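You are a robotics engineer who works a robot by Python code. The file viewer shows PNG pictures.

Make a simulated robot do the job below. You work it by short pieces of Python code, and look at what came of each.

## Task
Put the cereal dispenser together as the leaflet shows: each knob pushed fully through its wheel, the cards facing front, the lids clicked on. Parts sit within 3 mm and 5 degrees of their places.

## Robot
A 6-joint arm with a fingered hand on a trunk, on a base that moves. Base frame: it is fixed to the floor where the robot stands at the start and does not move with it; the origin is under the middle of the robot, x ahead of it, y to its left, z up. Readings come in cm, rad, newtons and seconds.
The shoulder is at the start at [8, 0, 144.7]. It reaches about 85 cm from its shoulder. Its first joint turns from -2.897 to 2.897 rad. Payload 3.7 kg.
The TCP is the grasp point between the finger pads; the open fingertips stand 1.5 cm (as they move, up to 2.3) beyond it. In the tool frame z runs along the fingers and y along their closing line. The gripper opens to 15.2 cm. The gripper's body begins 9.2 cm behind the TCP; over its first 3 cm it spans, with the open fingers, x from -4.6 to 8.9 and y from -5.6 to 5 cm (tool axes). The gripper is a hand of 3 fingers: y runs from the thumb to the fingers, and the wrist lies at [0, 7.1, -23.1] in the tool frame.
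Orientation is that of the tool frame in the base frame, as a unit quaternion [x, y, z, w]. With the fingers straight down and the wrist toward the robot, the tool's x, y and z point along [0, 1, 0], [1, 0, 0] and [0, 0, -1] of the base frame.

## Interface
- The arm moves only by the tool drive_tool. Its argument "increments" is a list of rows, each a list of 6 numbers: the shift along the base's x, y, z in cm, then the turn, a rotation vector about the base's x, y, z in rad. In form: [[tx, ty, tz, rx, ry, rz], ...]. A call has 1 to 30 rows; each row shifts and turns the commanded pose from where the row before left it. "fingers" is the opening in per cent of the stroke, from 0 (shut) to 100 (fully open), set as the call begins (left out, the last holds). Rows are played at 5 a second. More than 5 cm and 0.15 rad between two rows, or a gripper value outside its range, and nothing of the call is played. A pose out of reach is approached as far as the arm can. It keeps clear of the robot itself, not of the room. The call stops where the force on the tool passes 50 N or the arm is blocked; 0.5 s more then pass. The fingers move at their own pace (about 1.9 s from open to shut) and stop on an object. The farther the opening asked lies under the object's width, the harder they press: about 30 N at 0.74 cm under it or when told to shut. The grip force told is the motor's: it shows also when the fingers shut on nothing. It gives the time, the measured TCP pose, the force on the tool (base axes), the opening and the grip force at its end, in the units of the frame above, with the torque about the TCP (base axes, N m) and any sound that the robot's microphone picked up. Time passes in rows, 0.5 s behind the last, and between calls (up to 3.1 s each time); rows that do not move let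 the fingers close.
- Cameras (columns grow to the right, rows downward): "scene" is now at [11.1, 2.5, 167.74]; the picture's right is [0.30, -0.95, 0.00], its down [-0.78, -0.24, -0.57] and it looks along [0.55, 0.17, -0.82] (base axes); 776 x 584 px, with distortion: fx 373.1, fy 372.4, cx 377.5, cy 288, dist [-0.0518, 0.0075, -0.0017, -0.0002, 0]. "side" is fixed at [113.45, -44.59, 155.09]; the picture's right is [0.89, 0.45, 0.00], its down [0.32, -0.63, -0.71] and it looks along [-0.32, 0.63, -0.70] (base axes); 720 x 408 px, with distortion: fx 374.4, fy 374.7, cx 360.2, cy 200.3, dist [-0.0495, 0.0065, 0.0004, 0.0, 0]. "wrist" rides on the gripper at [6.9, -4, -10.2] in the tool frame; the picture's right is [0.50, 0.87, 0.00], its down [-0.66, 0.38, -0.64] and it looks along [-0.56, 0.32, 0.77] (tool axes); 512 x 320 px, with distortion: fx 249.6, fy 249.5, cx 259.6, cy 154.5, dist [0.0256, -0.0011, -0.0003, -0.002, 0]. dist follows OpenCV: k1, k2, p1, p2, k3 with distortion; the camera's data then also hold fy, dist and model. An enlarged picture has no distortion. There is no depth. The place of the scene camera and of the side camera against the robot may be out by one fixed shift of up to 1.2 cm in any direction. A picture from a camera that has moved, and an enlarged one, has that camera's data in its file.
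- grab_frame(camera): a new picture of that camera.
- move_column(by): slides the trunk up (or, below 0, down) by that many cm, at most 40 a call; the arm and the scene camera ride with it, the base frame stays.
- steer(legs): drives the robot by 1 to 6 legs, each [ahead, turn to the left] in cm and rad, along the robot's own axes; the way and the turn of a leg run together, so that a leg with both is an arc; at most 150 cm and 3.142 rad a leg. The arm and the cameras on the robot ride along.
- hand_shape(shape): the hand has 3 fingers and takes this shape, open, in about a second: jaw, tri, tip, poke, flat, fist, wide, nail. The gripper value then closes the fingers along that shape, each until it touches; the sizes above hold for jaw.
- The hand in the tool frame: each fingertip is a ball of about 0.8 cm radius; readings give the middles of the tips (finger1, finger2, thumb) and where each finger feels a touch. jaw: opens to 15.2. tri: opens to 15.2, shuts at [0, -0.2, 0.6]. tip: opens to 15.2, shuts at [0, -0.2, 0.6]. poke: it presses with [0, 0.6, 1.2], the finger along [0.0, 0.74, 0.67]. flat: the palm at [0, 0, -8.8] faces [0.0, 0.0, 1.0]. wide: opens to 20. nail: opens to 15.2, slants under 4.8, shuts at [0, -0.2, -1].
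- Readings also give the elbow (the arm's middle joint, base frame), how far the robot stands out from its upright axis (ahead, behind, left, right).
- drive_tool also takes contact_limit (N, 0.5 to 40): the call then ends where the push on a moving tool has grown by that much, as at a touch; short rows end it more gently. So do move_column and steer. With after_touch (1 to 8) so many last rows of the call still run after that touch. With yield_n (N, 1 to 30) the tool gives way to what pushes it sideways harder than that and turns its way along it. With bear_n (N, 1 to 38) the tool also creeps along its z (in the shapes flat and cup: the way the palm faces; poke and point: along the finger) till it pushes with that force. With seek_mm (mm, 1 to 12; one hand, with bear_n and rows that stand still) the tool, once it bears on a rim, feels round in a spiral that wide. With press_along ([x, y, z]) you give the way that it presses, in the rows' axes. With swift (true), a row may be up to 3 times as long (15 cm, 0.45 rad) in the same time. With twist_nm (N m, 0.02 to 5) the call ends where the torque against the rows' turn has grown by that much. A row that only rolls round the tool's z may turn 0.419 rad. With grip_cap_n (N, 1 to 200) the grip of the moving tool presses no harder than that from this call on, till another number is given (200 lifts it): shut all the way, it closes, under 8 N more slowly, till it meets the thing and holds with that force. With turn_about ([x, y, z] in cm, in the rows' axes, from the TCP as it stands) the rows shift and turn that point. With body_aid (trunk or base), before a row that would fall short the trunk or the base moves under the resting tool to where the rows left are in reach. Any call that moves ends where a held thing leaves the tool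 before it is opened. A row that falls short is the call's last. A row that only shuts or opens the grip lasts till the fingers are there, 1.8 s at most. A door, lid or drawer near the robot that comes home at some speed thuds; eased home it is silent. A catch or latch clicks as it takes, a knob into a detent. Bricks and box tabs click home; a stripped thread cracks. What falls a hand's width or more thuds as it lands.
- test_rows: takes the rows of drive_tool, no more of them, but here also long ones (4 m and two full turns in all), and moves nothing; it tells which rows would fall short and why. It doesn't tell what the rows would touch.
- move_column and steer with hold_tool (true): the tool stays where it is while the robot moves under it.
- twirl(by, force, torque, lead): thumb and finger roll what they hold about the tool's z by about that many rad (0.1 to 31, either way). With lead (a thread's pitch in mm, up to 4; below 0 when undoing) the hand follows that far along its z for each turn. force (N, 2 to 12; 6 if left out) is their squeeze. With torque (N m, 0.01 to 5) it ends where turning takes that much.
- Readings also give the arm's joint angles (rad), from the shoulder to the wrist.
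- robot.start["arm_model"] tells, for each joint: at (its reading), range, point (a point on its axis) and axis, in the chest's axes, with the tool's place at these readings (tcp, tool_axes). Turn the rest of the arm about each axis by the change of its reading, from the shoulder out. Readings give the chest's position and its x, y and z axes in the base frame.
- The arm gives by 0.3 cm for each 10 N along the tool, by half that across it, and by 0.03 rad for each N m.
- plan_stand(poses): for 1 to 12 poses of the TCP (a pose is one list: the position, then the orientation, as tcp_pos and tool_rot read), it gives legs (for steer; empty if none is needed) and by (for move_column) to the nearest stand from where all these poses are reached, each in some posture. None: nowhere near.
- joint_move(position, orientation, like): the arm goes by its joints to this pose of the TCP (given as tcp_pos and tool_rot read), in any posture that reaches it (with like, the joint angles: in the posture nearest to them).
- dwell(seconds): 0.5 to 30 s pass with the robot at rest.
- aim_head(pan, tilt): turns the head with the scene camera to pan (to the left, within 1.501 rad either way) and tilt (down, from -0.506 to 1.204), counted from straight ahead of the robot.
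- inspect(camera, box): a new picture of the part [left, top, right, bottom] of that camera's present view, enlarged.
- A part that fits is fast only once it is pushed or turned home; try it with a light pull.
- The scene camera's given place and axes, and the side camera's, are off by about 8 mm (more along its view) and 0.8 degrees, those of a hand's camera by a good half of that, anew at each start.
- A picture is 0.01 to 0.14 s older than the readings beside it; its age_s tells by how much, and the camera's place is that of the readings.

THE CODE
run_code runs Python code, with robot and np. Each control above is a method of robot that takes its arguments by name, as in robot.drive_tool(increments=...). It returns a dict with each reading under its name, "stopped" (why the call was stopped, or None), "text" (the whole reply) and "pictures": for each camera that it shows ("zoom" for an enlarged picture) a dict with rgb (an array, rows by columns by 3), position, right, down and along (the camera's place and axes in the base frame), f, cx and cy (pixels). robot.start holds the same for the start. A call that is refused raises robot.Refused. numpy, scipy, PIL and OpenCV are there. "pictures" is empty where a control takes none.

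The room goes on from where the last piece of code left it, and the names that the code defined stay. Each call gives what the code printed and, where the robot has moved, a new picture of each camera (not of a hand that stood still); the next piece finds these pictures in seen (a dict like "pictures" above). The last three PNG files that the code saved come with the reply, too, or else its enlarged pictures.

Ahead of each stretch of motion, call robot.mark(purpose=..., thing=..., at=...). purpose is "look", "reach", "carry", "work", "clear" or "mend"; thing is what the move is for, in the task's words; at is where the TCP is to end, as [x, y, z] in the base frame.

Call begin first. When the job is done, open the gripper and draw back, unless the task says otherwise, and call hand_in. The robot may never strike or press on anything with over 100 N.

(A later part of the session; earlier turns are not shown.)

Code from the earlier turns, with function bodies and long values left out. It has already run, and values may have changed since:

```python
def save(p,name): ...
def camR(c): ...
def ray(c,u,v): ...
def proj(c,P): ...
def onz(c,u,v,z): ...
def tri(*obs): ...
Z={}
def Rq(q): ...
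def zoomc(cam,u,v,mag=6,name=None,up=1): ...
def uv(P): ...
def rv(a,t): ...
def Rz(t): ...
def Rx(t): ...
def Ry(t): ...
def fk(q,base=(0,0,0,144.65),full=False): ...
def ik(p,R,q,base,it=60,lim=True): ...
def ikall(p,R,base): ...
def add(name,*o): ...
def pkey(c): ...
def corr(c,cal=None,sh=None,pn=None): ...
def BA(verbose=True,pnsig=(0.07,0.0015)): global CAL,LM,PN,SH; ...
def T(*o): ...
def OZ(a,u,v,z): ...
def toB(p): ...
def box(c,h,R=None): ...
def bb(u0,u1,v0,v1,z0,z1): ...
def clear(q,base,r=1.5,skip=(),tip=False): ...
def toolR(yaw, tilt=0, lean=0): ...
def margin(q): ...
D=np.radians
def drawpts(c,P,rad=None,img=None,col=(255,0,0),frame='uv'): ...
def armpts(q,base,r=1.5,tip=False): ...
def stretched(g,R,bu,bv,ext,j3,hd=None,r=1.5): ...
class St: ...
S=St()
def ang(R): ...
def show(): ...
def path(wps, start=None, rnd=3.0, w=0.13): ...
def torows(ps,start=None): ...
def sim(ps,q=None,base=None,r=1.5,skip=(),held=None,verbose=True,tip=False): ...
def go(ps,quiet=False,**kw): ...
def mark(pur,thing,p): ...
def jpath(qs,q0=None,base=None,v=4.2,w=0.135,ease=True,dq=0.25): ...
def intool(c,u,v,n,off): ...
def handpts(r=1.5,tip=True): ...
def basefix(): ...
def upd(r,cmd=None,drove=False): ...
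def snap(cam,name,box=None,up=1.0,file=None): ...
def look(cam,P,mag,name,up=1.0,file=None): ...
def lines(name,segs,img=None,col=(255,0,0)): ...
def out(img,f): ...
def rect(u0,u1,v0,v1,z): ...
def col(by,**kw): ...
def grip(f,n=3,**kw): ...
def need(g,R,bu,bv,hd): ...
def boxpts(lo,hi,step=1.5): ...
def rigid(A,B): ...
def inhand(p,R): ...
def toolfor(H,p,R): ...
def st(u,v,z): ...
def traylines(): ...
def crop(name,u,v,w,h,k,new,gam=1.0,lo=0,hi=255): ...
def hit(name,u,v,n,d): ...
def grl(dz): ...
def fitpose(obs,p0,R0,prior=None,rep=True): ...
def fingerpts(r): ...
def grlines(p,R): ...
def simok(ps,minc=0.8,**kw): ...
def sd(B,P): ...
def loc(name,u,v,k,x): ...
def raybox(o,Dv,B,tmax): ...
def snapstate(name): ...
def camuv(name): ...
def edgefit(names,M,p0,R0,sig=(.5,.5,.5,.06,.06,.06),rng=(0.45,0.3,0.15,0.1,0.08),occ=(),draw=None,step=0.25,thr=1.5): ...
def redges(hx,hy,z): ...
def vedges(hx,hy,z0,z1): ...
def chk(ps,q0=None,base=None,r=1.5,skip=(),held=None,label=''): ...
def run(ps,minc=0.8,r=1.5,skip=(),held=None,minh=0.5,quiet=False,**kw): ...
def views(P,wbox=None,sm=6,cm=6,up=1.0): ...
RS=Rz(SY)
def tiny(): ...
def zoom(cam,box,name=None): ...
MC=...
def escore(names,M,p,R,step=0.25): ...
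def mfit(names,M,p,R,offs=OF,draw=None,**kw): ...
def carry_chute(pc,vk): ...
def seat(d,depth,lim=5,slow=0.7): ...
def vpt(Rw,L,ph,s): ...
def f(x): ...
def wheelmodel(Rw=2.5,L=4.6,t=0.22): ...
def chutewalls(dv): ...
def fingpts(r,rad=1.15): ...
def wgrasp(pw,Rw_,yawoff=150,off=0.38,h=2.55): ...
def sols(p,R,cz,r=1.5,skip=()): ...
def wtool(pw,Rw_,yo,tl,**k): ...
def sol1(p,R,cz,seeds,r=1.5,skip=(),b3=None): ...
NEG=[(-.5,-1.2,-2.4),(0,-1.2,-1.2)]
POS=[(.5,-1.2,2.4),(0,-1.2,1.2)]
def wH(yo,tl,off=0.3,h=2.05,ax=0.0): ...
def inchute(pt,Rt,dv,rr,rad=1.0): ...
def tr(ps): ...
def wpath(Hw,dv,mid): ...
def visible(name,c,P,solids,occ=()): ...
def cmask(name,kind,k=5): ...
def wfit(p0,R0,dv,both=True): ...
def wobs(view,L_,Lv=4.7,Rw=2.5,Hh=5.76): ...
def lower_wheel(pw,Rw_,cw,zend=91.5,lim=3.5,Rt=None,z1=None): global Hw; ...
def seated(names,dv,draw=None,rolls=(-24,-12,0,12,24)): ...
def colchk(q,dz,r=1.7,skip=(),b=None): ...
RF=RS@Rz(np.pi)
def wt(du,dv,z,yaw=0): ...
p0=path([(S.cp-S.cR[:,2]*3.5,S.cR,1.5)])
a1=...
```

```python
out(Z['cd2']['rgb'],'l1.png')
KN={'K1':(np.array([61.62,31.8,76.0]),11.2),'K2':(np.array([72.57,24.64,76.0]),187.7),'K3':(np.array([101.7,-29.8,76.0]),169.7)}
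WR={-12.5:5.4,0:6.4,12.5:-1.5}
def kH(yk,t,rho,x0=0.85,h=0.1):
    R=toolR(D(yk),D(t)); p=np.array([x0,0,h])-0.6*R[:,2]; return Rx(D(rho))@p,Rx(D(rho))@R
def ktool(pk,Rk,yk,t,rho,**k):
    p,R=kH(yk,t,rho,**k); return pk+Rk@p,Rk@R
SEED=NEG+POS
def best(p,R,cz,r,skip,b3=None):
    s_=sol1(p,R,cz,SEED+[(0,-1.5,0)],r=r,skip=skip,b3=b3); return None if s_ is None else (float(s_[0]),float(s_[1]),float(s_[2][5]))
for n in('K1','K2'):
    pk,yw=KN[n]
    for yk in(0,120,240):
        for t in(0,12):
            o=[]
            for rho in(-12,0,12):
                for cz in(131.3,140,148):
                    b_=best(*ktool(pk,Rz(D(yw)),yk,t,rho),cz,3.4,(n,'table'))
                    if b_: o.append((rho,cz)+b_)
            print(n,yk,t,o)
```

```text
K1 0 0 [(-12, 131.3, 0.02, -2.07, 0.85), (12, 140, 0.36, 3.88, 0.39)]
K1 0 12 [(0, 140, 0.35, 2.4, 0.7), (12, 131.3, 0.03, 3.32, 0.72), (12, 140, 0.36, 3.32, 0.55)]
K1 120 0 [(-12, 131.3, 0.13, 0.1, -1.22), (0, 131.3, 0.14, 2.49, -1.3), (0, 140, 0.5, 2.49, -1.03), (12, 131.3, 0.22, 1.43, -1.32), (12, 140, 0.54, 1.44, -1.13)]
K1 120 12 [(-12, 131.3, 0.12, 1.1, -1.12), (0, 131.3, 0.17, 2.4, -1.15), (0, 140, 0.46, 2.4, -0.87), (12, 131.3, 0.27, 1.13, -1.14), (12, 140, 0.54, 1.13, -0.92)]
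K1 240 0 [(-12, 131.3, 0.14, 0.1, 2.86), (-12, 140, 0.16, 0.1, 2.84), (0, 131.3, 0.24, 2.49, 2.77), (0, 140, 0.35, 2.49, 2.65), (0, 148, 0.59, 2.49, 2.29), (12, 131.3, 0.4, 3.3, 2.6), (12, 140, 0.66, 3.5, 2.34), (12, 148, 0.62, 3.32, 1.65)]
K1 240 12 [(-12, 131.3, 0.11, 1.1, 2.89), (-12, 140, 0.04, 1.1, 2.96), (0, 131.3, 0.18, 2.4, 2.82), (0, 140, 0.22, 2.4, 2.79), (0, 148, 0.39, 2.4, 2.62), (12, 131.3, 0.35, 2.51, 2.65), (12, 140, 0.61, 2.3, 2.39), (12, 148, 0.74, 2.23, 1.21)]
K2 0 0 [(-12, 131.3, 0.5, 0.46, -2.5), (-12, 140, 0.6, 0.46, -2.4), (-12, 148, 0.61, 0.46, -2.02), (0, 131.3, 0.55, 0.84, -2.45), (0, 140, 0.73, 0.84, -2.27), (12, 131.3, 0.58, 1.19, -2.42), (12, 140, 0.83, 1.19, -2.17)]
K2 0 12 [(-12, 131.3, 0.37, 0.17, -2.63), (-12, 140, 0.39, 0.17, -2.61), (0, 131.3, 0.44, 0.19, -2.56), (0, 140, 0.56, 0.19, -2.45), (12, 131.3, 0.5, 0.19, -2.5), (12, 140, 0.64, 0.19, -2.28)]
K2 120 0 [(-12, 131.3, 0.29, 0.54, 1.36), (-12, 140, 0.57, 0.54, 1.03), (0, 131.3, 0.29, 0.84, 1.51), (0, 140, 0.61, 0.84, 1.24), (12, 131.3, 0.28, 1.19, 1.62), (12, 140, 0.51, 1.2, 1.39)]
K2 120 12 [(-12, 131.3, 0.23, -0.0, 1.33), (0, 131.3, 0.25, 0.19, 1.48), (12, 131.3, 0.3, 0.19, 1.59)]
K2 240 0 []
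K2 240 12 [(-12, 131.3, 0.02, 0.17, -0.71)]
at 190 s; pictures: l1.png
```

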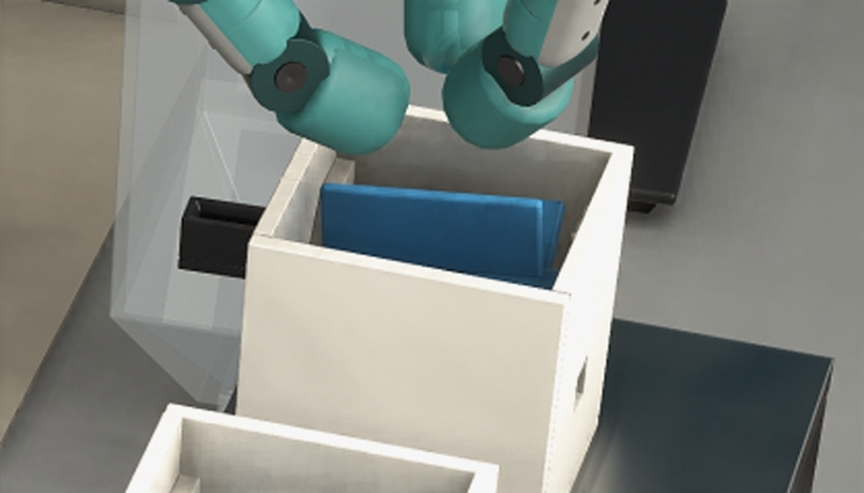

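```python
for dv in(12.5,0,-12.5):
  for yk in(0,120,240):
    for t in(-12,0,12):
        o=[]
        for rho in(-25,-12,12,25,40):
            for cz in(131.3,140,148):
                b_=[best(*ktool(st(du,dv,90),RS,yk,t,rho),cz,2.5,()) for du in(-13.3,-7.6)]
                if b_[0] and b_[1] and b_[0][2]*b_[1][2]>-1: o.append((rho,int(cz),min(b_[0][0],b_[1][0]),round(b_[0][2],1)))
        if o: print(dv,yk,t,o)
tiny()
```

```text
12.5 0 12 [(25, 140, 0.17, 0.6), (40, 131, 0.06, 0.7), (40, 140, 0.26, 0.4)]
12.5 120 -12 [(25, 131, 0.09, -1.5), (40, 131, 0.2, -1.5), (40, 140, 0.5, -1.5)]
12.5 120 0 [(12, 131, 0.04, -1.4), (25, 131, 0.1, -1.4), (25, 140, 0.37, -1.3), (40, 131, 0.23, -1.4), (40, 140, 0.52, -1.3), (40, 148, 0.57, -1.3)]
12.5 120 12 [(12, 131, 0.07, -1.3), (12, 140, 0.3, -1.1), (25, 131, 0.14, -1.3), (25, 140, 0.39, -1.1), (25, 148, 0.6, -1.0), (40, 131, 0.29, -1.2), (40, 140, 0.57, -1.1), (40, 148, 0.85, -1.0)]
12.5 240 -12 [(-12, 131, 0.08, 2.9), (12, 131, 0.16, 2.8), (12, 140, 0.33, 2.7), (25, 131, 0.27, 2.7), (25, 140, 0.52, 2.5), (40, 131, 0.48, 2.5), (40, 140, 0.61, 2.1)]
12.5 240 0 [(-25, 131, 0.1, 2.9), (-12, 131, 0.12, 2.9), (-12, 140, 0.12, 2.9), (12, 131, 0.16, 2.9), (12, 140, 0.29, 2.7), (12, 148, 0.49, 2.5), (25, 131, 0.24, 2.8), (25, 140, 0.48, 2.5), (25, 148, 0.58, 2.1), (40, 131, 0.47, 2.5), (40, 140, 0.86, 2.1)]
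12.5 240 12 [(-25, 131, 0.16, 2.8), (-12, 131, 0.15, 2.9), (-12, 140, 0.11, 2.9), (12, 131, 0.15, 2.9), (12, 140, 0.23, 2.8), (12, 148, 0.38, 2.6), (25, 131, 0.22, 2.8), (25, 140, 0.43, 2.6), (25, 148, 0.85, 2.1), (40, 131, 0.45, 2.5), (40, 140, 0.94, 2.1), (40, 148, 0.62, 1.4)]
0 0 12 [(12, 148, 0.13, 0.5), (25, 148, 0.18, 0.3), (40, 140, 0.0, 0.3), (40, 148, 0.24, 0.1)]
0 120 -12 [(12, 140, 0.15, -1.7), (25, 140, 0.23, -1.7), (25, 148, 0.53, -1.6), (40, 131, 0.07, -1.7), (40, 140, 0.36, -1.7), (40, 148, 0.67, -1.8)]
0 120 0 [(-12, 140, 0.11, -1.5), (12, 140, 0.19, -1.6), (12, 148, 0.45, -1.4), (25, 131, 0.01, -1.7), (25, 140, 0.29, -1.6), (25, 148, 0.57, -1.5), (40, 131, 0.14, -1.6), (40, 140, 0.45, -1.6), (40, 148, 0.75, -1.6)]
0 120 12 [(-12, 140, 0.15, -1.4), (12, 131, 0.03, -1.6), (12, 140, 0.26, -1.4), (12, 148, 0.5, -1.2), (25, 131, 0.1, -1.5), (25, 140, 0.38, -1.4), (25, 148, 0.64, -1.2), (40, 131, 0.25, -1.4), (40, 140, 0.57, -1.4), (40, 148, 0.86, -1.3)]
0 240 -12 [(-25, 131, 0.21, 2.8), (-25, 140, 0.22, 2.8), (-12, 131, 0.22, 2.8), (-12, 140, 0.29, 2.7), (12, 131, 0.27, 2.7), (12, 140, 0.46, 2.5), (12, 148, 0.68, 2.3), (25, 131, 0.37, 2.6), (25, 140, 0.62, 2.4), (25, 148, 0.56, 2.1), (40, 131, 0.54, 2.5), (40, 140, 0.72, 2.1)]
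0 240 0 [(-25, 131, 0.27, 2.7), (-25, 140, 0.27, 2.7), (-25, 148, 0.24, 2.8), (-12, 131, 0.28, 2.7), (-12, 140, 0.32, 2.7), (-12, 148, 0.36, 2.6), (12, 131, 0.31, 2.7), (12, 140, 0.49, 2.5), (12, 148, 0.69, 2.3), (25, 131, 0.41, 2.6), (25, 140, 0.66, 2.3), (25, 148, 0.96, 2.0), (40, 131, 0.59, 2.4), (40, 140, 0.89, 2.1), (40, 148, 0.67, 1.7)]
0 240 12 [(-25, 131, 0.36, 2.6), (-25, 140, 0.31, 2.7), (-25, 148, 0.24, 2.8), (-12, 131, 0.34, 2.7), (-12, 140, 0.34, 2.7), (-12, 148, 0.35, 2.6), (12, 131, 0.37, 2.6), (12, 140, 0.52, 2.5), (12, 148, 0.73, 2.3), (25, 131, 0.46, 2.5), (25, 140, 0.73, 2.3), (25, 148, 1.08, 1.9), (40, 131, 0.64, 2.3), (40, 140, 0.95, 1.9), (40, 148, 0.93, 1.5)]
-12.5 0 12 [(40, 148, 0.03, -0.2)]
-12.5 120 -12 [(-12, 140, 0.08, -1.9), (12, 140, 0.15, -1.9), (12, 148, 0.42, -1.8), (25, 140, 0.21, -2.0), (25, 148, 0.5, -1.9), (40, 131, 0.0, -2.0), (40, 140, 0.31, -2.0), (40, 148, 0.61, -2.1)]
-12.5 120 0 [(-25, 140, 0.11, -1.7), (-12, 140, 0.15, -1.8), (-12, 148, 0.34, -1.5), (12, 140, 0.24, -1.8), (12, 148, 0.5, -1.7), (25, 131, 0.01, -1.9), (25, 140, 0.32, -1.9), (25, 148, 0.6, -1.8), (40, 131, 0.1, -1.9), (40, 140, 0.42, -1.9), (40, 148, 0.72, -1.9)]
-12.5 120 12 [(-25, 131, 0.08, -1.9), (-25, 140, 0.19, -1.6), (-25, 148, 0.32, -1.3), (-12, 131, 0.08, -1.9), (-12, 140, 0.23, -1.7), (-12, 148, 0.4, -1.4), (12, 131, 0.1, -1.9), (12, 140, 0.36, -1.7), (12, 148, 0.61, -1.5), (25, 131, 0.15, -1.8), (25, 140, 0.46, -1.7), (25, 148, 0.75, -1.6), (40, 131, 0.26, -1.8), (40, 140, 0.59, -1.8), (40, 148, 0.89, -1.7)]
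-12.5 240 -12 [(-25, 131, 0.05, 2.6), (-25, 140, 0.34, 2.6), (-25, 148, 0.47, 2.5), (-12, 131, 0.08, 2.6), (-12, 140, 0.36, 2.5), (-12, 148, 0.59, 2.4), (12, 131, 0.21, 2.6), (12, 140, 0.42, 2.4), (12, 148, 0.63, 2.1), (25, 131, 0.28, 2.5), (25, 140, 0.43, 2.2), (25, 148, 0.6, 1.9), (40, 131, 0.33, 2.4), (40, 140, 0.41, 2.0)]
-12.5 240 0 [(-25, 131, 0.14, 2.5), (-25, 140, 0.44, 2.5), (-25, 148, 0.52, 2.5), (-12, 131, 0.18, 2.5), (-12, 140, 0.48, 2.4), (-12, 148, 0.65, 2.4), (12, 131, 0.33, 2.5), (12, 140, 0.56, 2.3), (12, 148, 0.77, 2.0), (25, 131, 0.41, 2.4), (25, 140, 0.57, 2.1), (25, 148, 0.72, 1.9), (40, 131, 0.46, 2.3), (40, 140, 0.54, 2.0), (40, 148, 0.62, 1.6)]
-12.5 240 12 [(-25, 131, 0.28, 2.4), (-25, 140, 0.58, 2.4), (-25, 148, 0.56, 2.4), (-12, 131, 0.34, 2.4), (-12, 140, 0.64, 2.4), (-12, 148, 0.71, 2.3), (12, 131, 0.41, 2.4), (12, 140, 0.66, 2.1), (12, 148, 0.95, 1.9), (25, 131, 0.49, 2.3), (25, 140, 0.76, 2.0), (25, 148, 0.89, 1.7), (40, 131, 0.63, 2.2), (40, 140, 0.7, 1.8), (40, 148, 0.75, 1.5)]
at 190 s; pictures: t.png
```

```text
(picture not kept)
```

```python
ob=[('cw2',396,180,vpt(2.5,4.7,0,-1)),('cw2',321,126,vpt(2.5,4.7,60,-1)),('cw2',463,216,vpt(2.5,4.7,-60,-1)),('cw2',367,343,vpt(2.5,4.7,-60,1)),('cd2',323,185,vpt(2.5,4.7,0,1)),('cd2',542,200,vpt(2.5,4.7,0,-1)),('cd2',563,203,vpt(2.5,4.7,60,-1))]
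pw,Rw_=fitpose(ob,st(0,12.5,91),RF)
print('top edge',pw+Rw_@vpt(2.5,4.7,0,1),pw+Rw_@vpt(2.5,4.7,0,-1))
edgefit(['cw2','cd2'],MC,st(0,12.5,94.1),RS,rng=(0.2,0.12,0.08),sig=(.3,.3,.1,.02,.02,.03))
for tl,ln in((12,4),(12,0),(6,4),(6,-4)):
  Rt=toolR(D(270),D(tl),D(ln))
  for du in(0.9,1.2,1.5):
    o=[]
    for zt in(93.5,92.8,92.5):
        pt=st(du,12.5,zt+0.95)-Rt@[0,-0.85,0.6]; o.append(inchute(pt,Rt,12.5,[.75,.75,.85],rad=0.95))
    print(tl,ln,du,o)
look('scene',st(0,12.5,92),9,'cs',1.0,'l1.png');
```

```text
fit [88.32 35.28 91.58] rpy [  1.3    7.35 178.59] res [4.5 4.7 1.9 1.9 0.6 2.9 1.3]
top edge [85.68 35.4  93.76] [90.34 35.28 94.36]
edgefit [88.3  35.18 94.19] rpy [ 0.47 -0.07 -1.41] d [ 0.04 -0.04  0.09] n [240, 207] inl 0.57
12 4 0.9 [[0.52, 0.41, 1.22], [0.17, -0.01, 0.92], [0.02, -0.19, 0.72]]
12 4 1.2 [[0.26, 0.41, 0.93], [-0.08, -0.01, 0.72], [-0.24, -0.19, 0.59]]
12 4 1.5 [[-0.0, 0.41, 0.64], [-0.35, -0.01, 0.52], [-0.5, -0.19, 0.36]]
12 0 0.9 [[0.57, 0.5, 1.22], [0.23, 0.12, 0.77], [0.08, -0.03, 0.56]]
12 0 1.2 [[0.3, 0.5, 0.93], [-0.04, 0.12, 0.72], [-0.18, -0.03, 0.56]]
12 0 1.5 [[0.05, 0.5, 0.64], [-0.29, 0.12, 0.51], [-0.43, -0.03, 0.36]]
6 4 0.9 [[0.43, 0.49, 1.21], [0.02, 0.1, 0.94], [-0.16, -0.07, 0.74]]
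6 4 1.2 [[0.18, 0.49, 0.92], [-0.23, 0.1, 0.72], [-0.4, -0.07, 0.58]]
6 4 1.5 [[-0.06, 0.49, 0.63], [-0.47, 0.1, 0.51], [-0.65, -0.07, 0.36]]
6 -4 0.9 [[0.53, 0.63, 1.16], [0.14, 0.33, 0.63], [-0.02, 0.2, 0.41]]
6 -4 1.2 [[0.29, 0.63, 0.91], [-0.11, 0.33, 0.63], [-0.28, 0.2, 0.41]]
6 -4 1.5 [[0.04, 0.63, 0.62], [-0.35, 0.33, 0.5], [-0.5, 0.2, 0.34]]
at 190 s; pictures: l1.png
```

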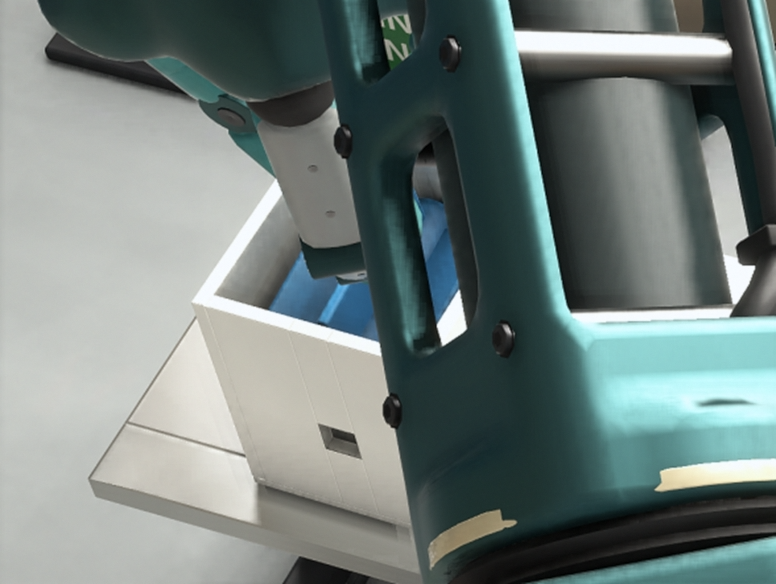

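```python
Rt=toolR(D(270),D(12),D(2))
tp=lambda zt:st(1.35,12.55,zt+0.95)-Rt@[0,-0.85,0.6]
ps=path([(tp(95.2),Rt,0.5),(tp(93.35),Rt,0.25)],rnd=0.3); print(S.cp,tp(95.2)); chk(ps,r=0.8,skip=('P1',)); print(tr(ps),inchute(tp(93.35),Rt,12.5,[.75,.75,.85],rad=0.95))
mark('mend','wheel',tp(93.35)); r=go(ps,fingers=0,contact_limit=4); print(r['text'][:600])
look('side',st(0,12.5,93),12,'cd2',1.2,'l2.png'); snap('wrist','cw2',[160,10,400,210],up=1.6,file='l1.png');
```

```text
[87.63 34.53 98.04] [89.49 34.4  96.71]
 rows 13 bad [] margin 0.56 jump 0.04 clear (6.07, 'P2', 12)  q [-0.53  0.88  1.02  0.52 -1.34  2.08]
every row is in reach [0.08, 0.41, 0.75]
stop: stopped in row 11: the force on the tool changed by as much as was asked; the commanded pose now lies on the row's line, as far along as the tool got | p [89.62 34.41 96.03] ang [269.99  12.17   1.98] F [ 0.33 -0.46  1.2 ] M [ 0.03 -0.01  0.01] w 0.03 g 9.0 
   q [-0.53  0.89  1.04  0.52 -1.36  2.09] base [ 30.48  -2.37   0.03 131.31] cmd [89.62 34.41 96.03]
   fingertips: [[0.54, 0.41, 0.73], [-0.62, 0.31, 0.73], [-0.06, -0.74, 0.6]] | joints allow a turn about the tool's z of: [0.698, -0.698] | stopped in row 11: the force on the tool changed by as much as was asked; the commanded pose now lies on the row's line, as far along as the tool got
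t: 193.0
tcp_pos: [82.93, 48.31, 96.04]
tool_rot: [0.991, 0.078, 0.104, -0.025]
wrist_force: [0.4, -0.4, 1.2]
moment: [0.03, -0.01, 0.01]
width: 0.03
grasp_force: 9.0
shape: jaw
fingertips: [[0.54, 0.41, 0.73], [-0.62, 0.31, 0.73], [-0.06, -0.74, 0.6]]
joint angles: [-0.529, 0.888, 0.0, 1.037, 0.517, -1.361, 2.091]
elbow: [59.91, 22.92, 112.66]
joints allow a turn about the tool's z of: [0.698, -0.698]
trunk travel left (down, up): [-67.3, 16.7]
robot x, y, heading: [30.28, 2.17, 0.187]
stands out: [66.8, 26.8, 40.6, 30.4]
chest position: [30.49, 2.74, 131.29]
chest axes: [[0.9827, 0.1851, 0.0
at 193 s; pictures: scene, wrist, side, l2.png, l1.png
```

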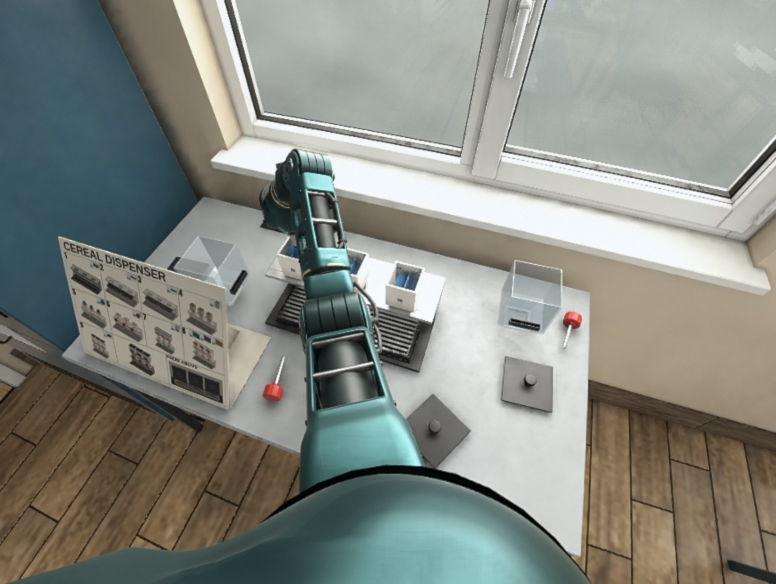

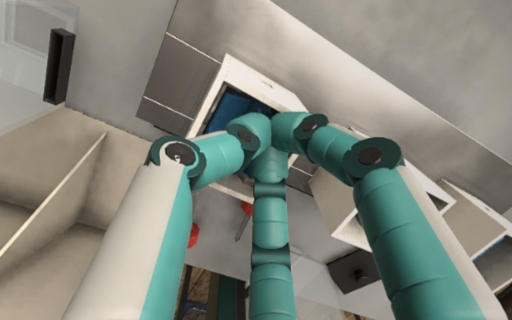

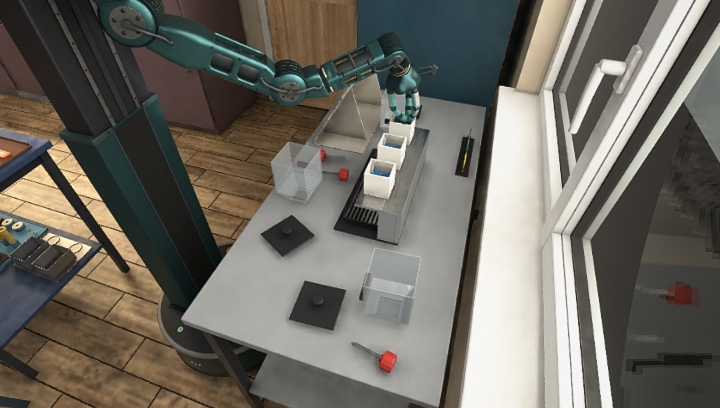

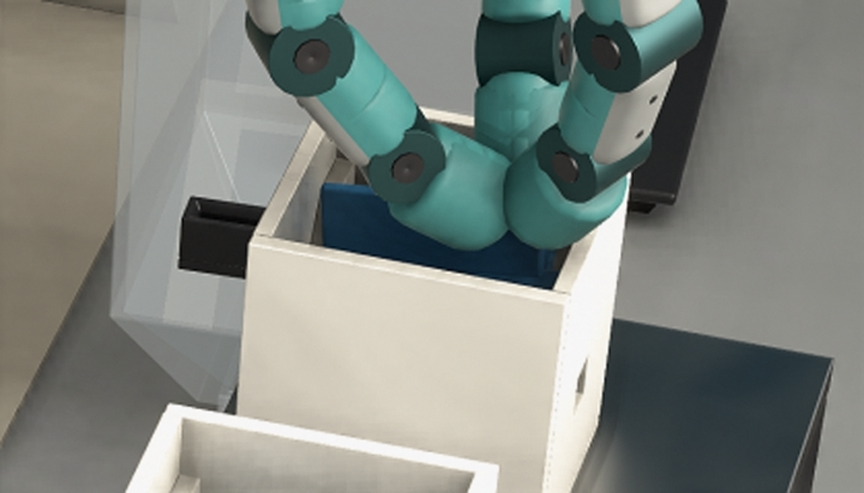

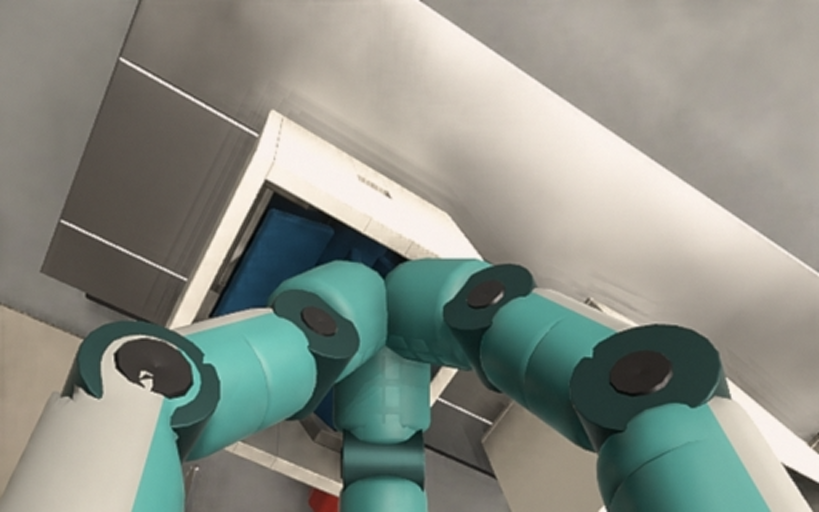

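```python
print('bottom rear corner',pw+Rw_@vpt(2.5,4.7,180,-1),'chute centre',st(0,12.5,0))
def repinch(tl,ln,dx,dep=0.32):
    Rt=toolR(D(269),D(tl),D(ln)); c_=pw+Rw_@[-dx,0,2.5-dep]+[0,-0.36,0]; return c_-0.6*Rt[:,2],Rt
for tl in(6,8,10):
  for dx in(0.4,0.6,0.8):
    pt,Rt=repinch(tl,4,dx); H_=(Rt.T@(pw-pt),Rt.T@Rw_); p2,R2=toolfor(H_,[88.22,35.2,91.45],RF)
    print(tl,dx,pt,inchute(pt-[0.03,0,0],Rt,12.5,1.4,rad=0.95),'| after',p2,ang(R2),inchute(p2-[0.03,0,0],R2,12.5,1.3,rad=0.95),sol1(p2,R2,S.base[3],POS))
tiny()
```

```text
bottom rear corner [90.97 35.15 89.4 ] chute centre [88.27 35.22  0.  ]
6 0.4 [88.38 34.92 94.39] [0.3, 0.04, 0.21] | after [88.64 34.78 94.22] [269.71  -1.41   5.43] [-0.19, 0.32, 0.31] (0.58, -0.2, array([-0.47,  1.05,  0.61,  0.71, -1.31,  2.02]))
6 0.6 [88.58 34.92 94.42] [0.15, 0.18, 0.22] | after [88.84 34.78 94.22] [269.71  -1.41   5.43] [-0.34, 0.32, 0.31] (0.55, -0.2, array([-0.47,  1.07,  0.58,  0.72, -1.3 ,  2.01]))
6 0.8 [88.78 34.91 94.44] [0.01, 0.34, 0.24] | after [89.04 34.78 94.22] [269.71  -1.41   5.43] [-0.48, 0.32, 0.31] (0.51, -0.19, array([-0.47,  1.08,  0.55,  0.72, -1.28,  1.99]))
8 0.4 [88.36 34.92 94.39] [0.36, -0.06, 0.21] | after [88.62 34.78 94.22] [269.71   0.59   5.45] [-0.11, 0.29, 0.31] (0.68, -0.16, array([-0.48,  1.  ,  0.72,  0.69, -1.33,  2.05]))
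8 0.6 [88.56 34.92 94.41] [0.21, 0.09, 0.22] | after [88.82 34.78 94.22] [269.71   0.59   5.45] [-0.27, 0.29, 0.31] (0.66, -0.16, array([-0.48,  1.01,  0.7 ,  0.69, -1.32,  2.04]))
8 0.8 [88.76 34.91 94.44] [0.06, 0.24, 0.24] | after [89.02 34.78 94.22] [269.71   0.59   5.45] [-0.41, 0.29, 0.31] (0.64, -0.16, array([-0.48,  1.03,  0.67,  0.7 , -1.31,  2.03]))
10 0.4 [88.34 34.92 94.38] [0.42, -0.16, 0.2] | after [88.6  34.78 94.22] [269.71   2.59   5.48] [-0.04, 0.24, 0.31] (0.67, -0.26, array([-0.49,  0.96,  0.81,  0.67, -1.33,  2.06]))
10 0.6 [88.54 34.92 94.41] [0.27, -0.0, 0.22] | after [88.8  34.78 94.22] [269.71   2.59   5.48] [-0.2, 0.26, 0.31] (0.68, -0.26, array([-0.49,  0.97,  0.79,  0.67, -1.33,  2.05]))
10 0.8 [88.73 34.91 94.44] [0.11, 0.14, 0.24] | after [89.   34.78 94.22] [269.71   2.59   5.48] [-0.35, 0.26, 0.31] (0.69, -0.26, array([-0.49,  0.98,  0.77,  0.67, -1.32,  2.05]))
at 193 s; pictures: t.png
```

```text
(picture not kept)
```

```python
pt,Rt=repinch(8,4,0.35)
ps=path([(pt+[0,0,1.9],Rt,0.45),(pt,Rt,0.35)],rnd=0.2); chk(ps,r=1.4,skip=('P1',)); print(tr(ps))
mark('mend','wheel',pt); r=go(ps,fingers=8.5,contact_limit=4)
if not r['stopped']: grip(0,3,grip_cap_n=9)
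look('side',st(0,12.5,93),12,'cd2',1.2,'l2.png'); snap('wrist','cw2',[160,10,400,210],up=1.6,file='l1.png');
```

```text
rows 10 bad [] margin 0.62 jump 0.02 clear (5.65, 'shelf', 9)  q [-0.52  0.88  1.    0.58 -1.34  2.11]
every row is in reach
stop: None | p [88.34 34.9  94.43] ang [268.83   7.97   3.66] F [ 1.42 -0.63  3.6 ] M [-0.06  0.08 -0.04] w 1.23 g 0.0 
   q [-0.52  0.88  0.99  0.57 -1.34  2.12] base [ 30.48  -2.36   0.03 131.32] cmd [88.31 34.92 94.38]
   fingertips: [[1.31, 0.72, 0.59], [-1.02, 0.58, 0.57], [-0.02, -1.49, 0.64]] | touch: [[2.54, 1.18, 0.44], [-3.47, 1.55, -0.42], -] | joints allow a turn about the tool's z of: [0.698, -0.524]
stop: None | p [88.29 34.91 94.23] ang [268.86   7.98   3.7 ] F [ 0.17 -0.84 -1.4 ] M [-0.03  0.01  0.01] w 0.34 g 9.2 
   q [-0.53  0.88  0.99  0.57 -1.34  2.12] base [ 30.48  -2.36   0.03 131.33] cmd [88.31 34.92 94.38]
   mean force: [0.49, -0.29, 1.23] | fingertips: [[0.68, 0.38, 0.51], [-0.7, 0.4, 0.61], [-0.07, -1.08, 0.57]] | touch: [[0.54, -0.09, 0.58], [-0.49, -0.13, 0.71], [0.03, -0.57, 0.61]] | joints allow a turn about the tool's z of: [0.698, -0.524]
at 197 s; pictures: scene, wrist, side, l2.png, l1.png
```

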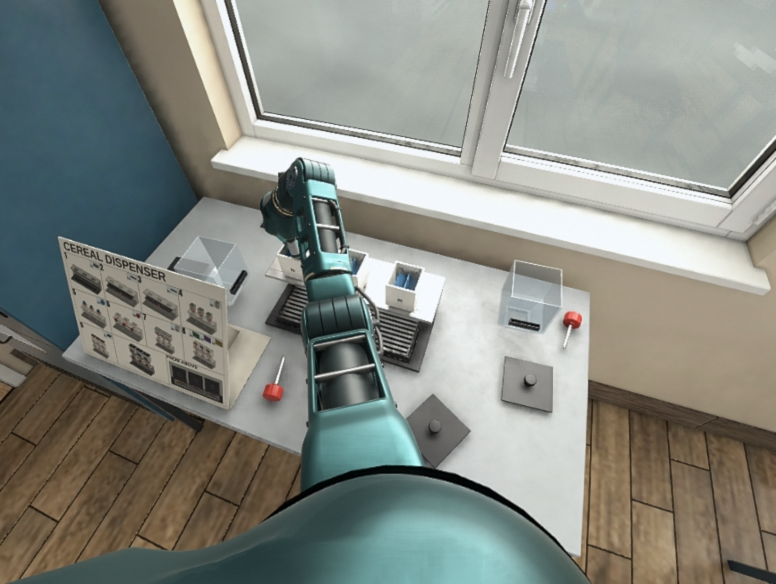

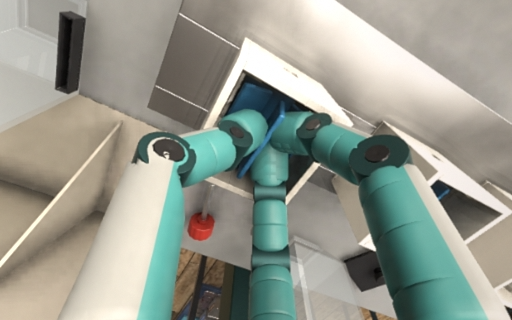

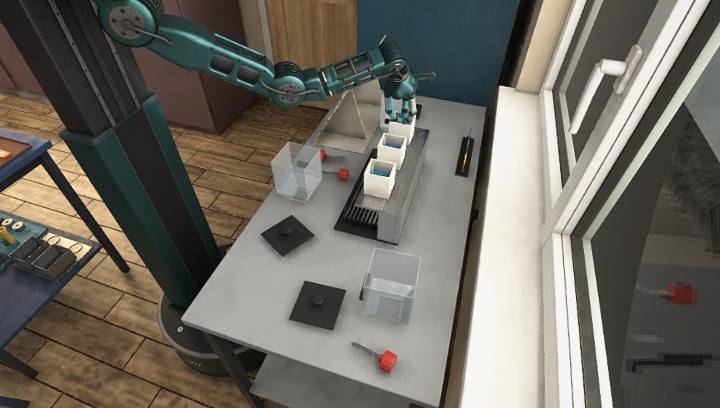

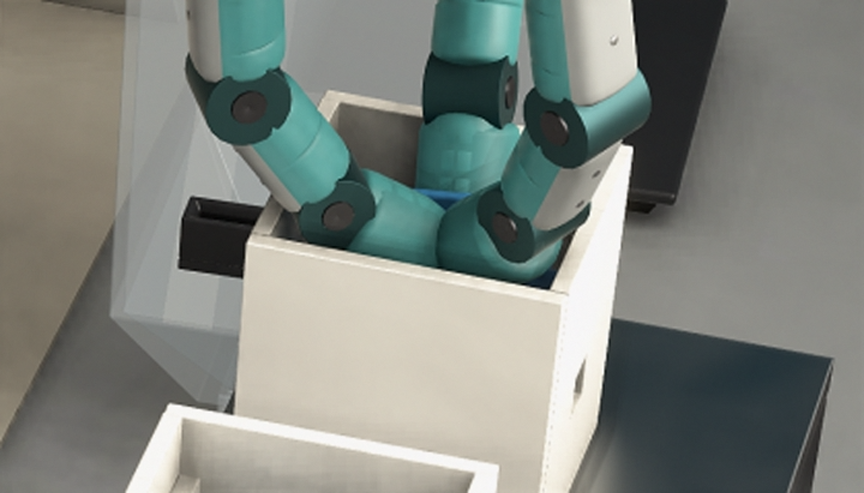

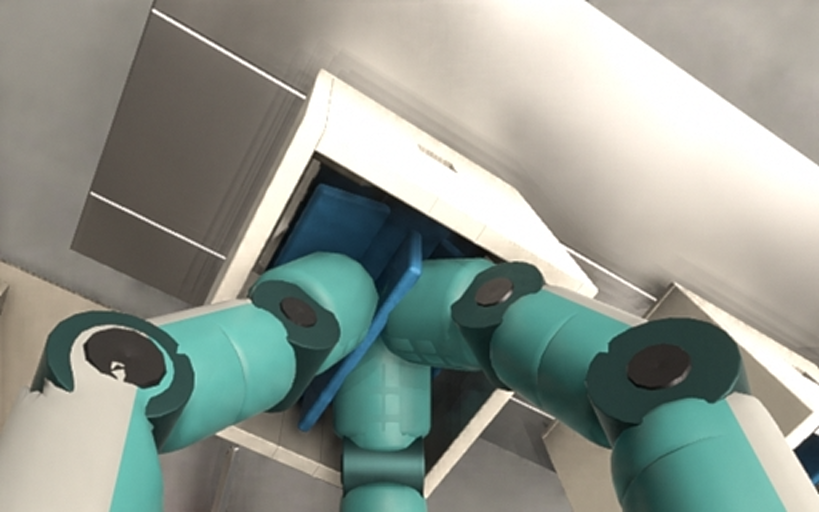

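```python
H_=(S.cR.T@(pw-S.cp),S.cR.T@Rw_); Rl=RF@Rz(D(-0.5))@Rx(D(0))
tpp=lambda z:toolfor(H_,[pw[0]-0.05,pw[1]-0.04,z],Rl)
ps=path([(*tpp(92.1),0.2)],w=0.03); ps+=path([(*tpp(91.4),0.18)],start=ps[-1]); chk(ps,r=1,skip=('P1',)); print(tr(ps))
r=go(ps,contact_limit=4)
look('side',st(0,12.5,93),12,'cd2',1.2,'l2.png'); snap('wrist','cw2',[160,10,400,210],up=1.6,file='l1.png');
```

```text
rows 11 bad [] margin 0.66 jump 0.06 clear (5.61, 'shelf', 10)  q [-0.48  1.    0.73  0.69 -1.32  2.06]
every row is in reach
stop: None | p [88.56 34.77 94.19] ang [269.33   0.79   5.42] F [-0.47 -0.43  3.8 ] M [-0.09 -0.09 -0.04] w 0.34 g 9.6 
   q [-0.48  0.99  0.74  0.68 -1.33  2.06] base [ 30.48  -2.36   0.03 131.32] cmd [88.62 34.82 94.17]
   fingertips: [[0.62, 0.4, 0.53], [-0.7, 0.4, 0.61], [-0.07, -1.08, 0.57]] | touch: [[0.32, 0.02, 0.57], [-0.35, 0.03, 0.57], [0.07, -0.48, 0.69]] | joints allow a turn about the tool's z of: [0.698, -0.175]
at 199 s; pictures: scene, wrist, side, l2.png, l1.png
```

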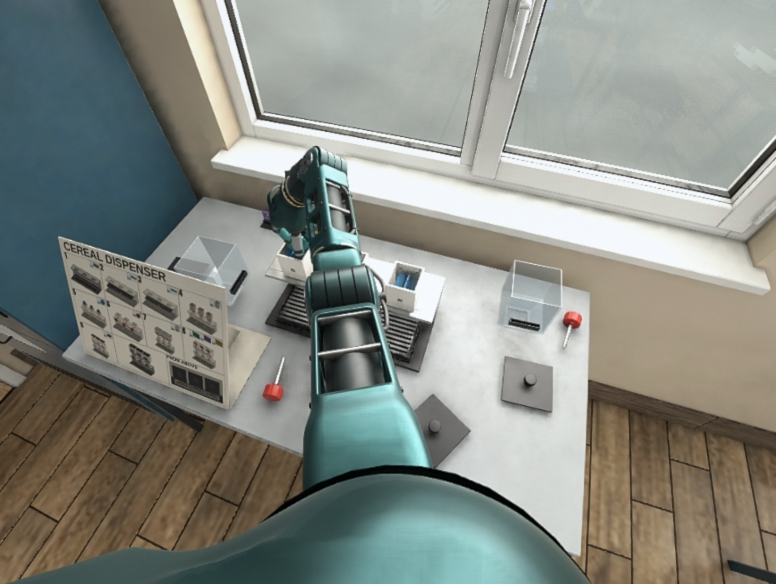

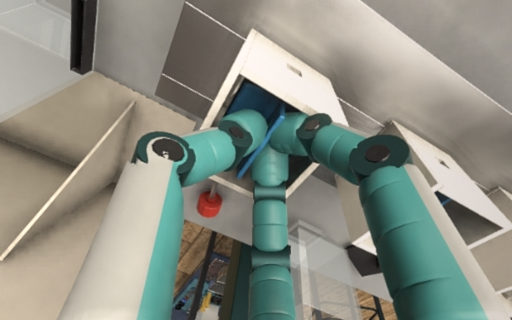

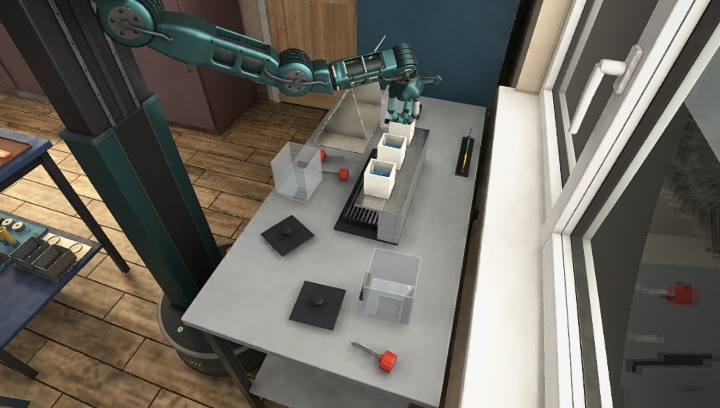

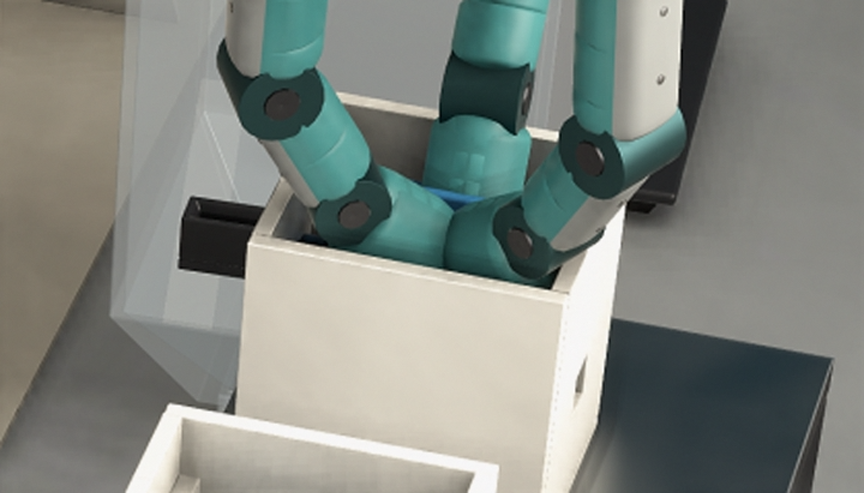

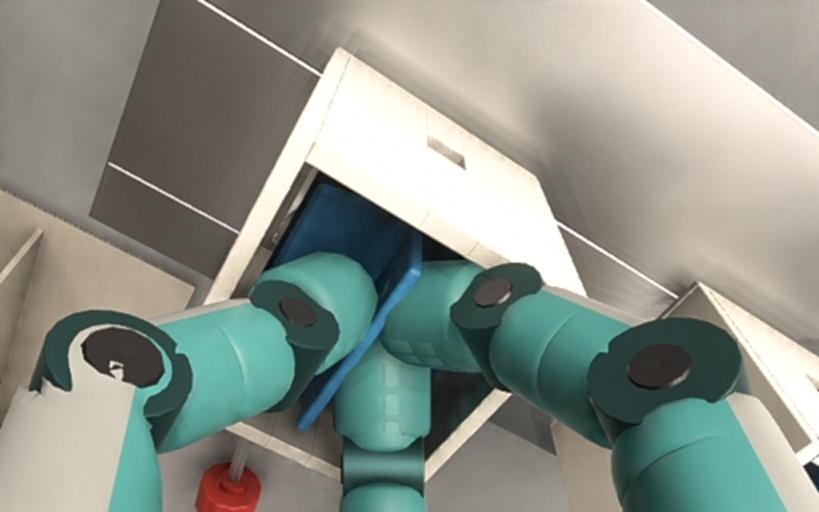

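```python
snapstate('cw2'); cmask('cw2','notblue',3)
cw,Rc=edgefit(['cw2'],MC,st(0,12.5,94.1),RS,rng=(0.2,0.12,0.08),sig=(.3,.3,.1,.02,.02,.03),draw=['l1.png'])
a1=fitpose([('cw2',416,272,vpt(2.5,4.7,0,-1)),('cw2',303,427,vpt(2.5,4.7,0,1)),('cw2',322,186,vpt(2.5,4.7,60,-1))],S.p+S.R@H_[0],S.R@H_[1],prior=[.3,.3,.1,.1,.1,.1])
print('pred',S.p+S.R@H_[0]); print('corners',[Rc.T@(a1[0]+a1[1]@vpt(2.5,4.7,180,s_)-cw) for s_ in(-1,1)])
```

```text
edgefit [88.24 35.21 94.16] rpy [ 0.18 -0.21 -0.91] d [-0.03 -0.01  0.06] n [223] inl 0.87
fit [88.15 35.2  91.47] rpy [ -0.13   1.2  179.65] res [0.4 0.5 0.7]
pred [88.22 35.19 91.42]
corners [array([ 2.29,  0.01, -5.15]), array([-2.41, -0.04, -5.23])]
at 199 s; pictures: l1.png
```

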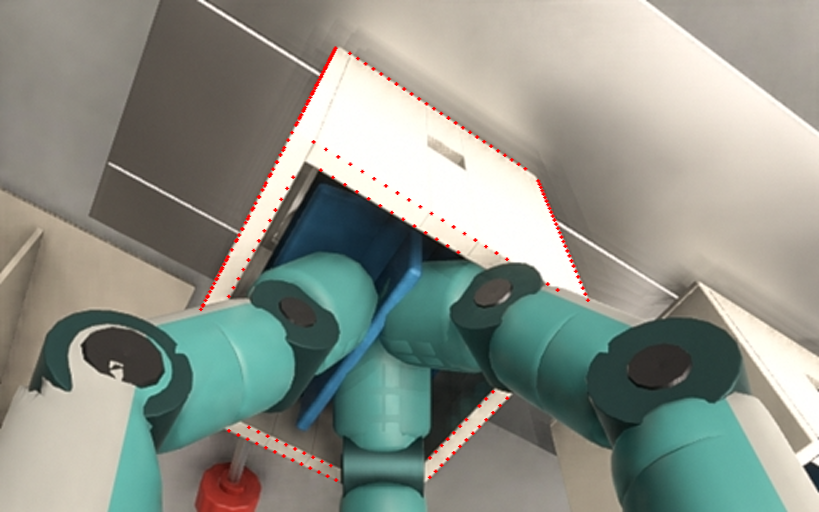

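```python
p0=path([(S.cp+[-0.1,0,3.6],S.cR,1.3)])
mark('clear','wheel',p0[-1][0]); grip(7,1); r=go(p0)
snap('wrist','cw2',[160,10,400,210],up=1.6,file='l1.png'); look('side',st(0,12.5,93),12,'cd2',1.2,'l2.png');
```

```text
stop: None | p [88.57 35.01 94.27] ang [269.39   0.56   5.18] F [-2.19  0.86  4.5 ] M [-0.07 -0.07 -0.03] w 1.1 g 0.1 
   q [-0.48  1.01  0.71  0.68 -1.32  2.05] base [ 30.48  -2.36   0.03 131.31] cmd [88.62 34.82 94.17]
   mean force: [-0.99, -0.07, 3.7] | fingertips: [[0.98, 0.65, 0.5], [-1.11, 0.73, 0.68], [0.02, -1.38, 0.57]] | touch: [[2.74, 1.6, -0.03], [-3.29, 1.63, -0.3], -] | joints allow a turn about the tool's z of: [0.698, -0.175]
stop: None | p [88.46 34.72 97.65] ang [269.28   0.23   5.17] F [0.25 0.26 0.2 ] M [-0.02  0.   -0.03] w 1.07 g 0.0 
   q [-0.48  1.01  0.83  0.67 -1.42  2.13] base [ 30.48  -2.36   0.03 131.29] cmd [88.52 34.82 97.77]
   fingertips: [[1.13, 0.62, 0.56], [-1.22, 0.67, 0.7], [0.02, -1.38, 0.57]] | joints allow a turn about the tool's z of: [0.698, -0.349]
at 201 s; pictures: scene, wrist, side, l1.png, l2.png
```

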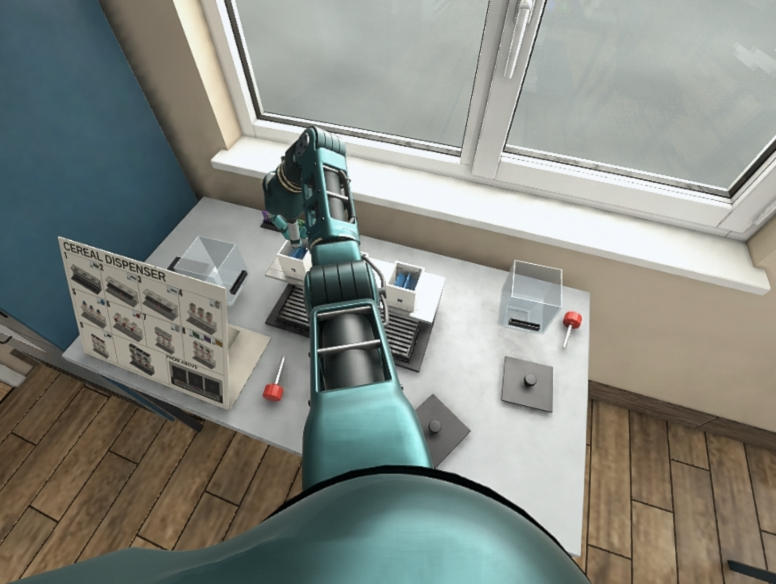

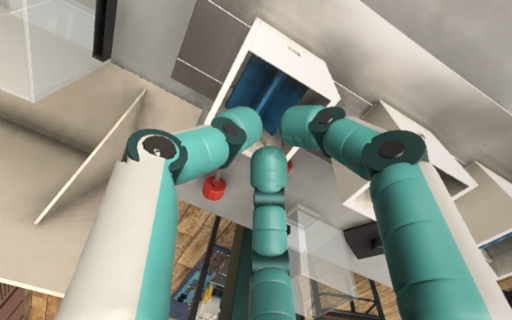

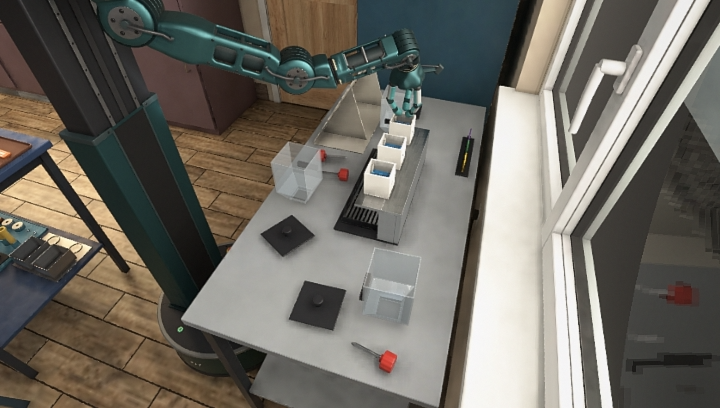

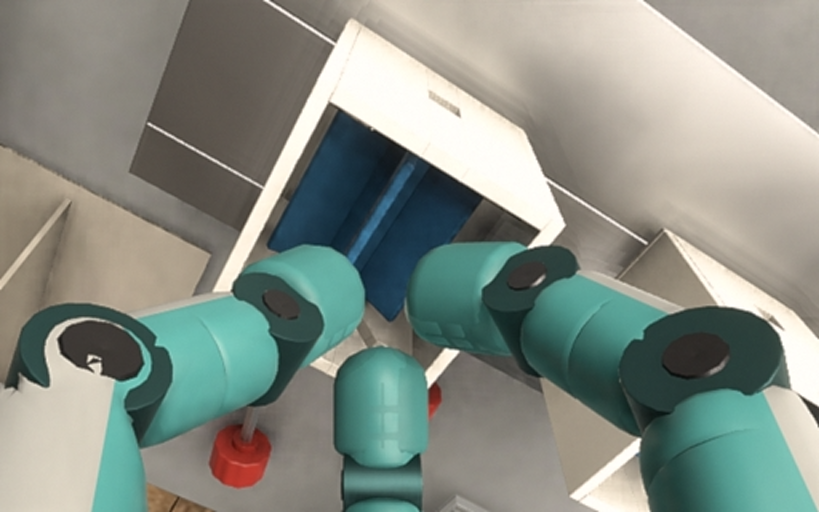

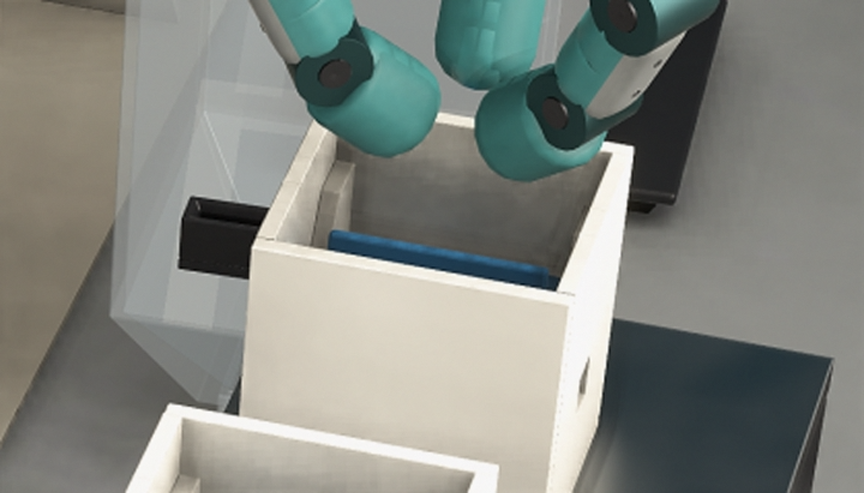

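```python
a1=fitpose([('cw2',270,247,vpt(2.5,4.7,60,1)),('cw2',391,319,vpt(2.5,4.7,-60,1)),('cd2',331,232,vpt(2.5,4.7,0,1)),('cd2',548,268,vpt(2.5,4.7,0,-1))],st(0,12.5,90),RF,prior=[.3,.3,.5,1,.02,.02])
pk,yw=KN['K3']
print('grasp')
for t in(-8,-4,0):
    for rho in(-12,0,12,20):
        o=[(cz,)+b_ for cz in(114,110,106,102) for b_ in [best(*ktool(pk,Rz(D(yw)),0,t,rho),cz,3.4,('table',))] if b_]
        print(t,rho,o)
print('place')
for dv in(12.5,0):
  for t in(-6,0):
    for rho in(30,40,50,60,75,90,100):
        o=[]
        for cz in(124,128,132,136,140,144,148):
            b_=[best(*ktool(st(du,dv,90),RS,0,t,rho),cz,2.5,()) for du in(-13.3,-7.6)]
            if b_[0] and b_[1]: o.append((cz,b_[0][0],b_[1][0],b_[1][1]))
        if o: print(dv,t,rho,o)
tiny()
```

```text
fit [88.3  35.18 90.17] rpy [   5.61    0.33 -179.59] res [2.  3.3 0.7 1.4]
grasp
-8 -12 [(106, 0.23, 1.98, 2.77), (102, 0.17, 1.98, 2.83)]
-8 0 [(114, 0.26, 0.97, 2.75), (110, 0.2, 0.97, 2.81), (106, 0.16, 0.97, 2.84), (102, 0.14, 0.97, 2.86)]
-8 12 [(114, 0.16, -0.03, 2.85), (110, 0.15, -0.03, 2.85), (106, 0.15, -0.03, 2.85), (102, 0.15, -0.03, 2.85)]
-8 20 [(114, 0.1, -1.77, 2.9), (110, 0.13, -1.77, 2.87), (106, 0.15, -1.77, 2.85), (102, 0.17, -1.77, 2.84)]
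-4 -12 []
-4 0 [(106, 0.18, 1.04, 2.83), (102, 0.15, 1.04, 2.85)]
-4 12 [(110, 0.13, 0.13, 2.87), (106, 0.13, 0.13, 2.87), (102, 0.13, 0.13, 2.87)]
-4 20 [(114, 0.04, -1.44, 2.96), (110, 0.09, -1.44, 2.91), (106, 0.12, -1.44, 2.88), (102, 0.14, -1.44, 2.87)]
0 -12 []
0 0 []
0 12 [(102, 0.11, 0.23, 2.89)]
0 20 [(106, 0.07, -1.21, 2.93), (102, 0.1, -1.21, 2.91)]
place
12.5 0 50 [(132, 0.01, 0.12, 0.23)]
12.5 0 60 [(128, -0.0, 0.05, -0.35)]
12.5 0 75 [(124, 0.02, 0.04, -2.91)]
at 201 s; pictures: t.png
```

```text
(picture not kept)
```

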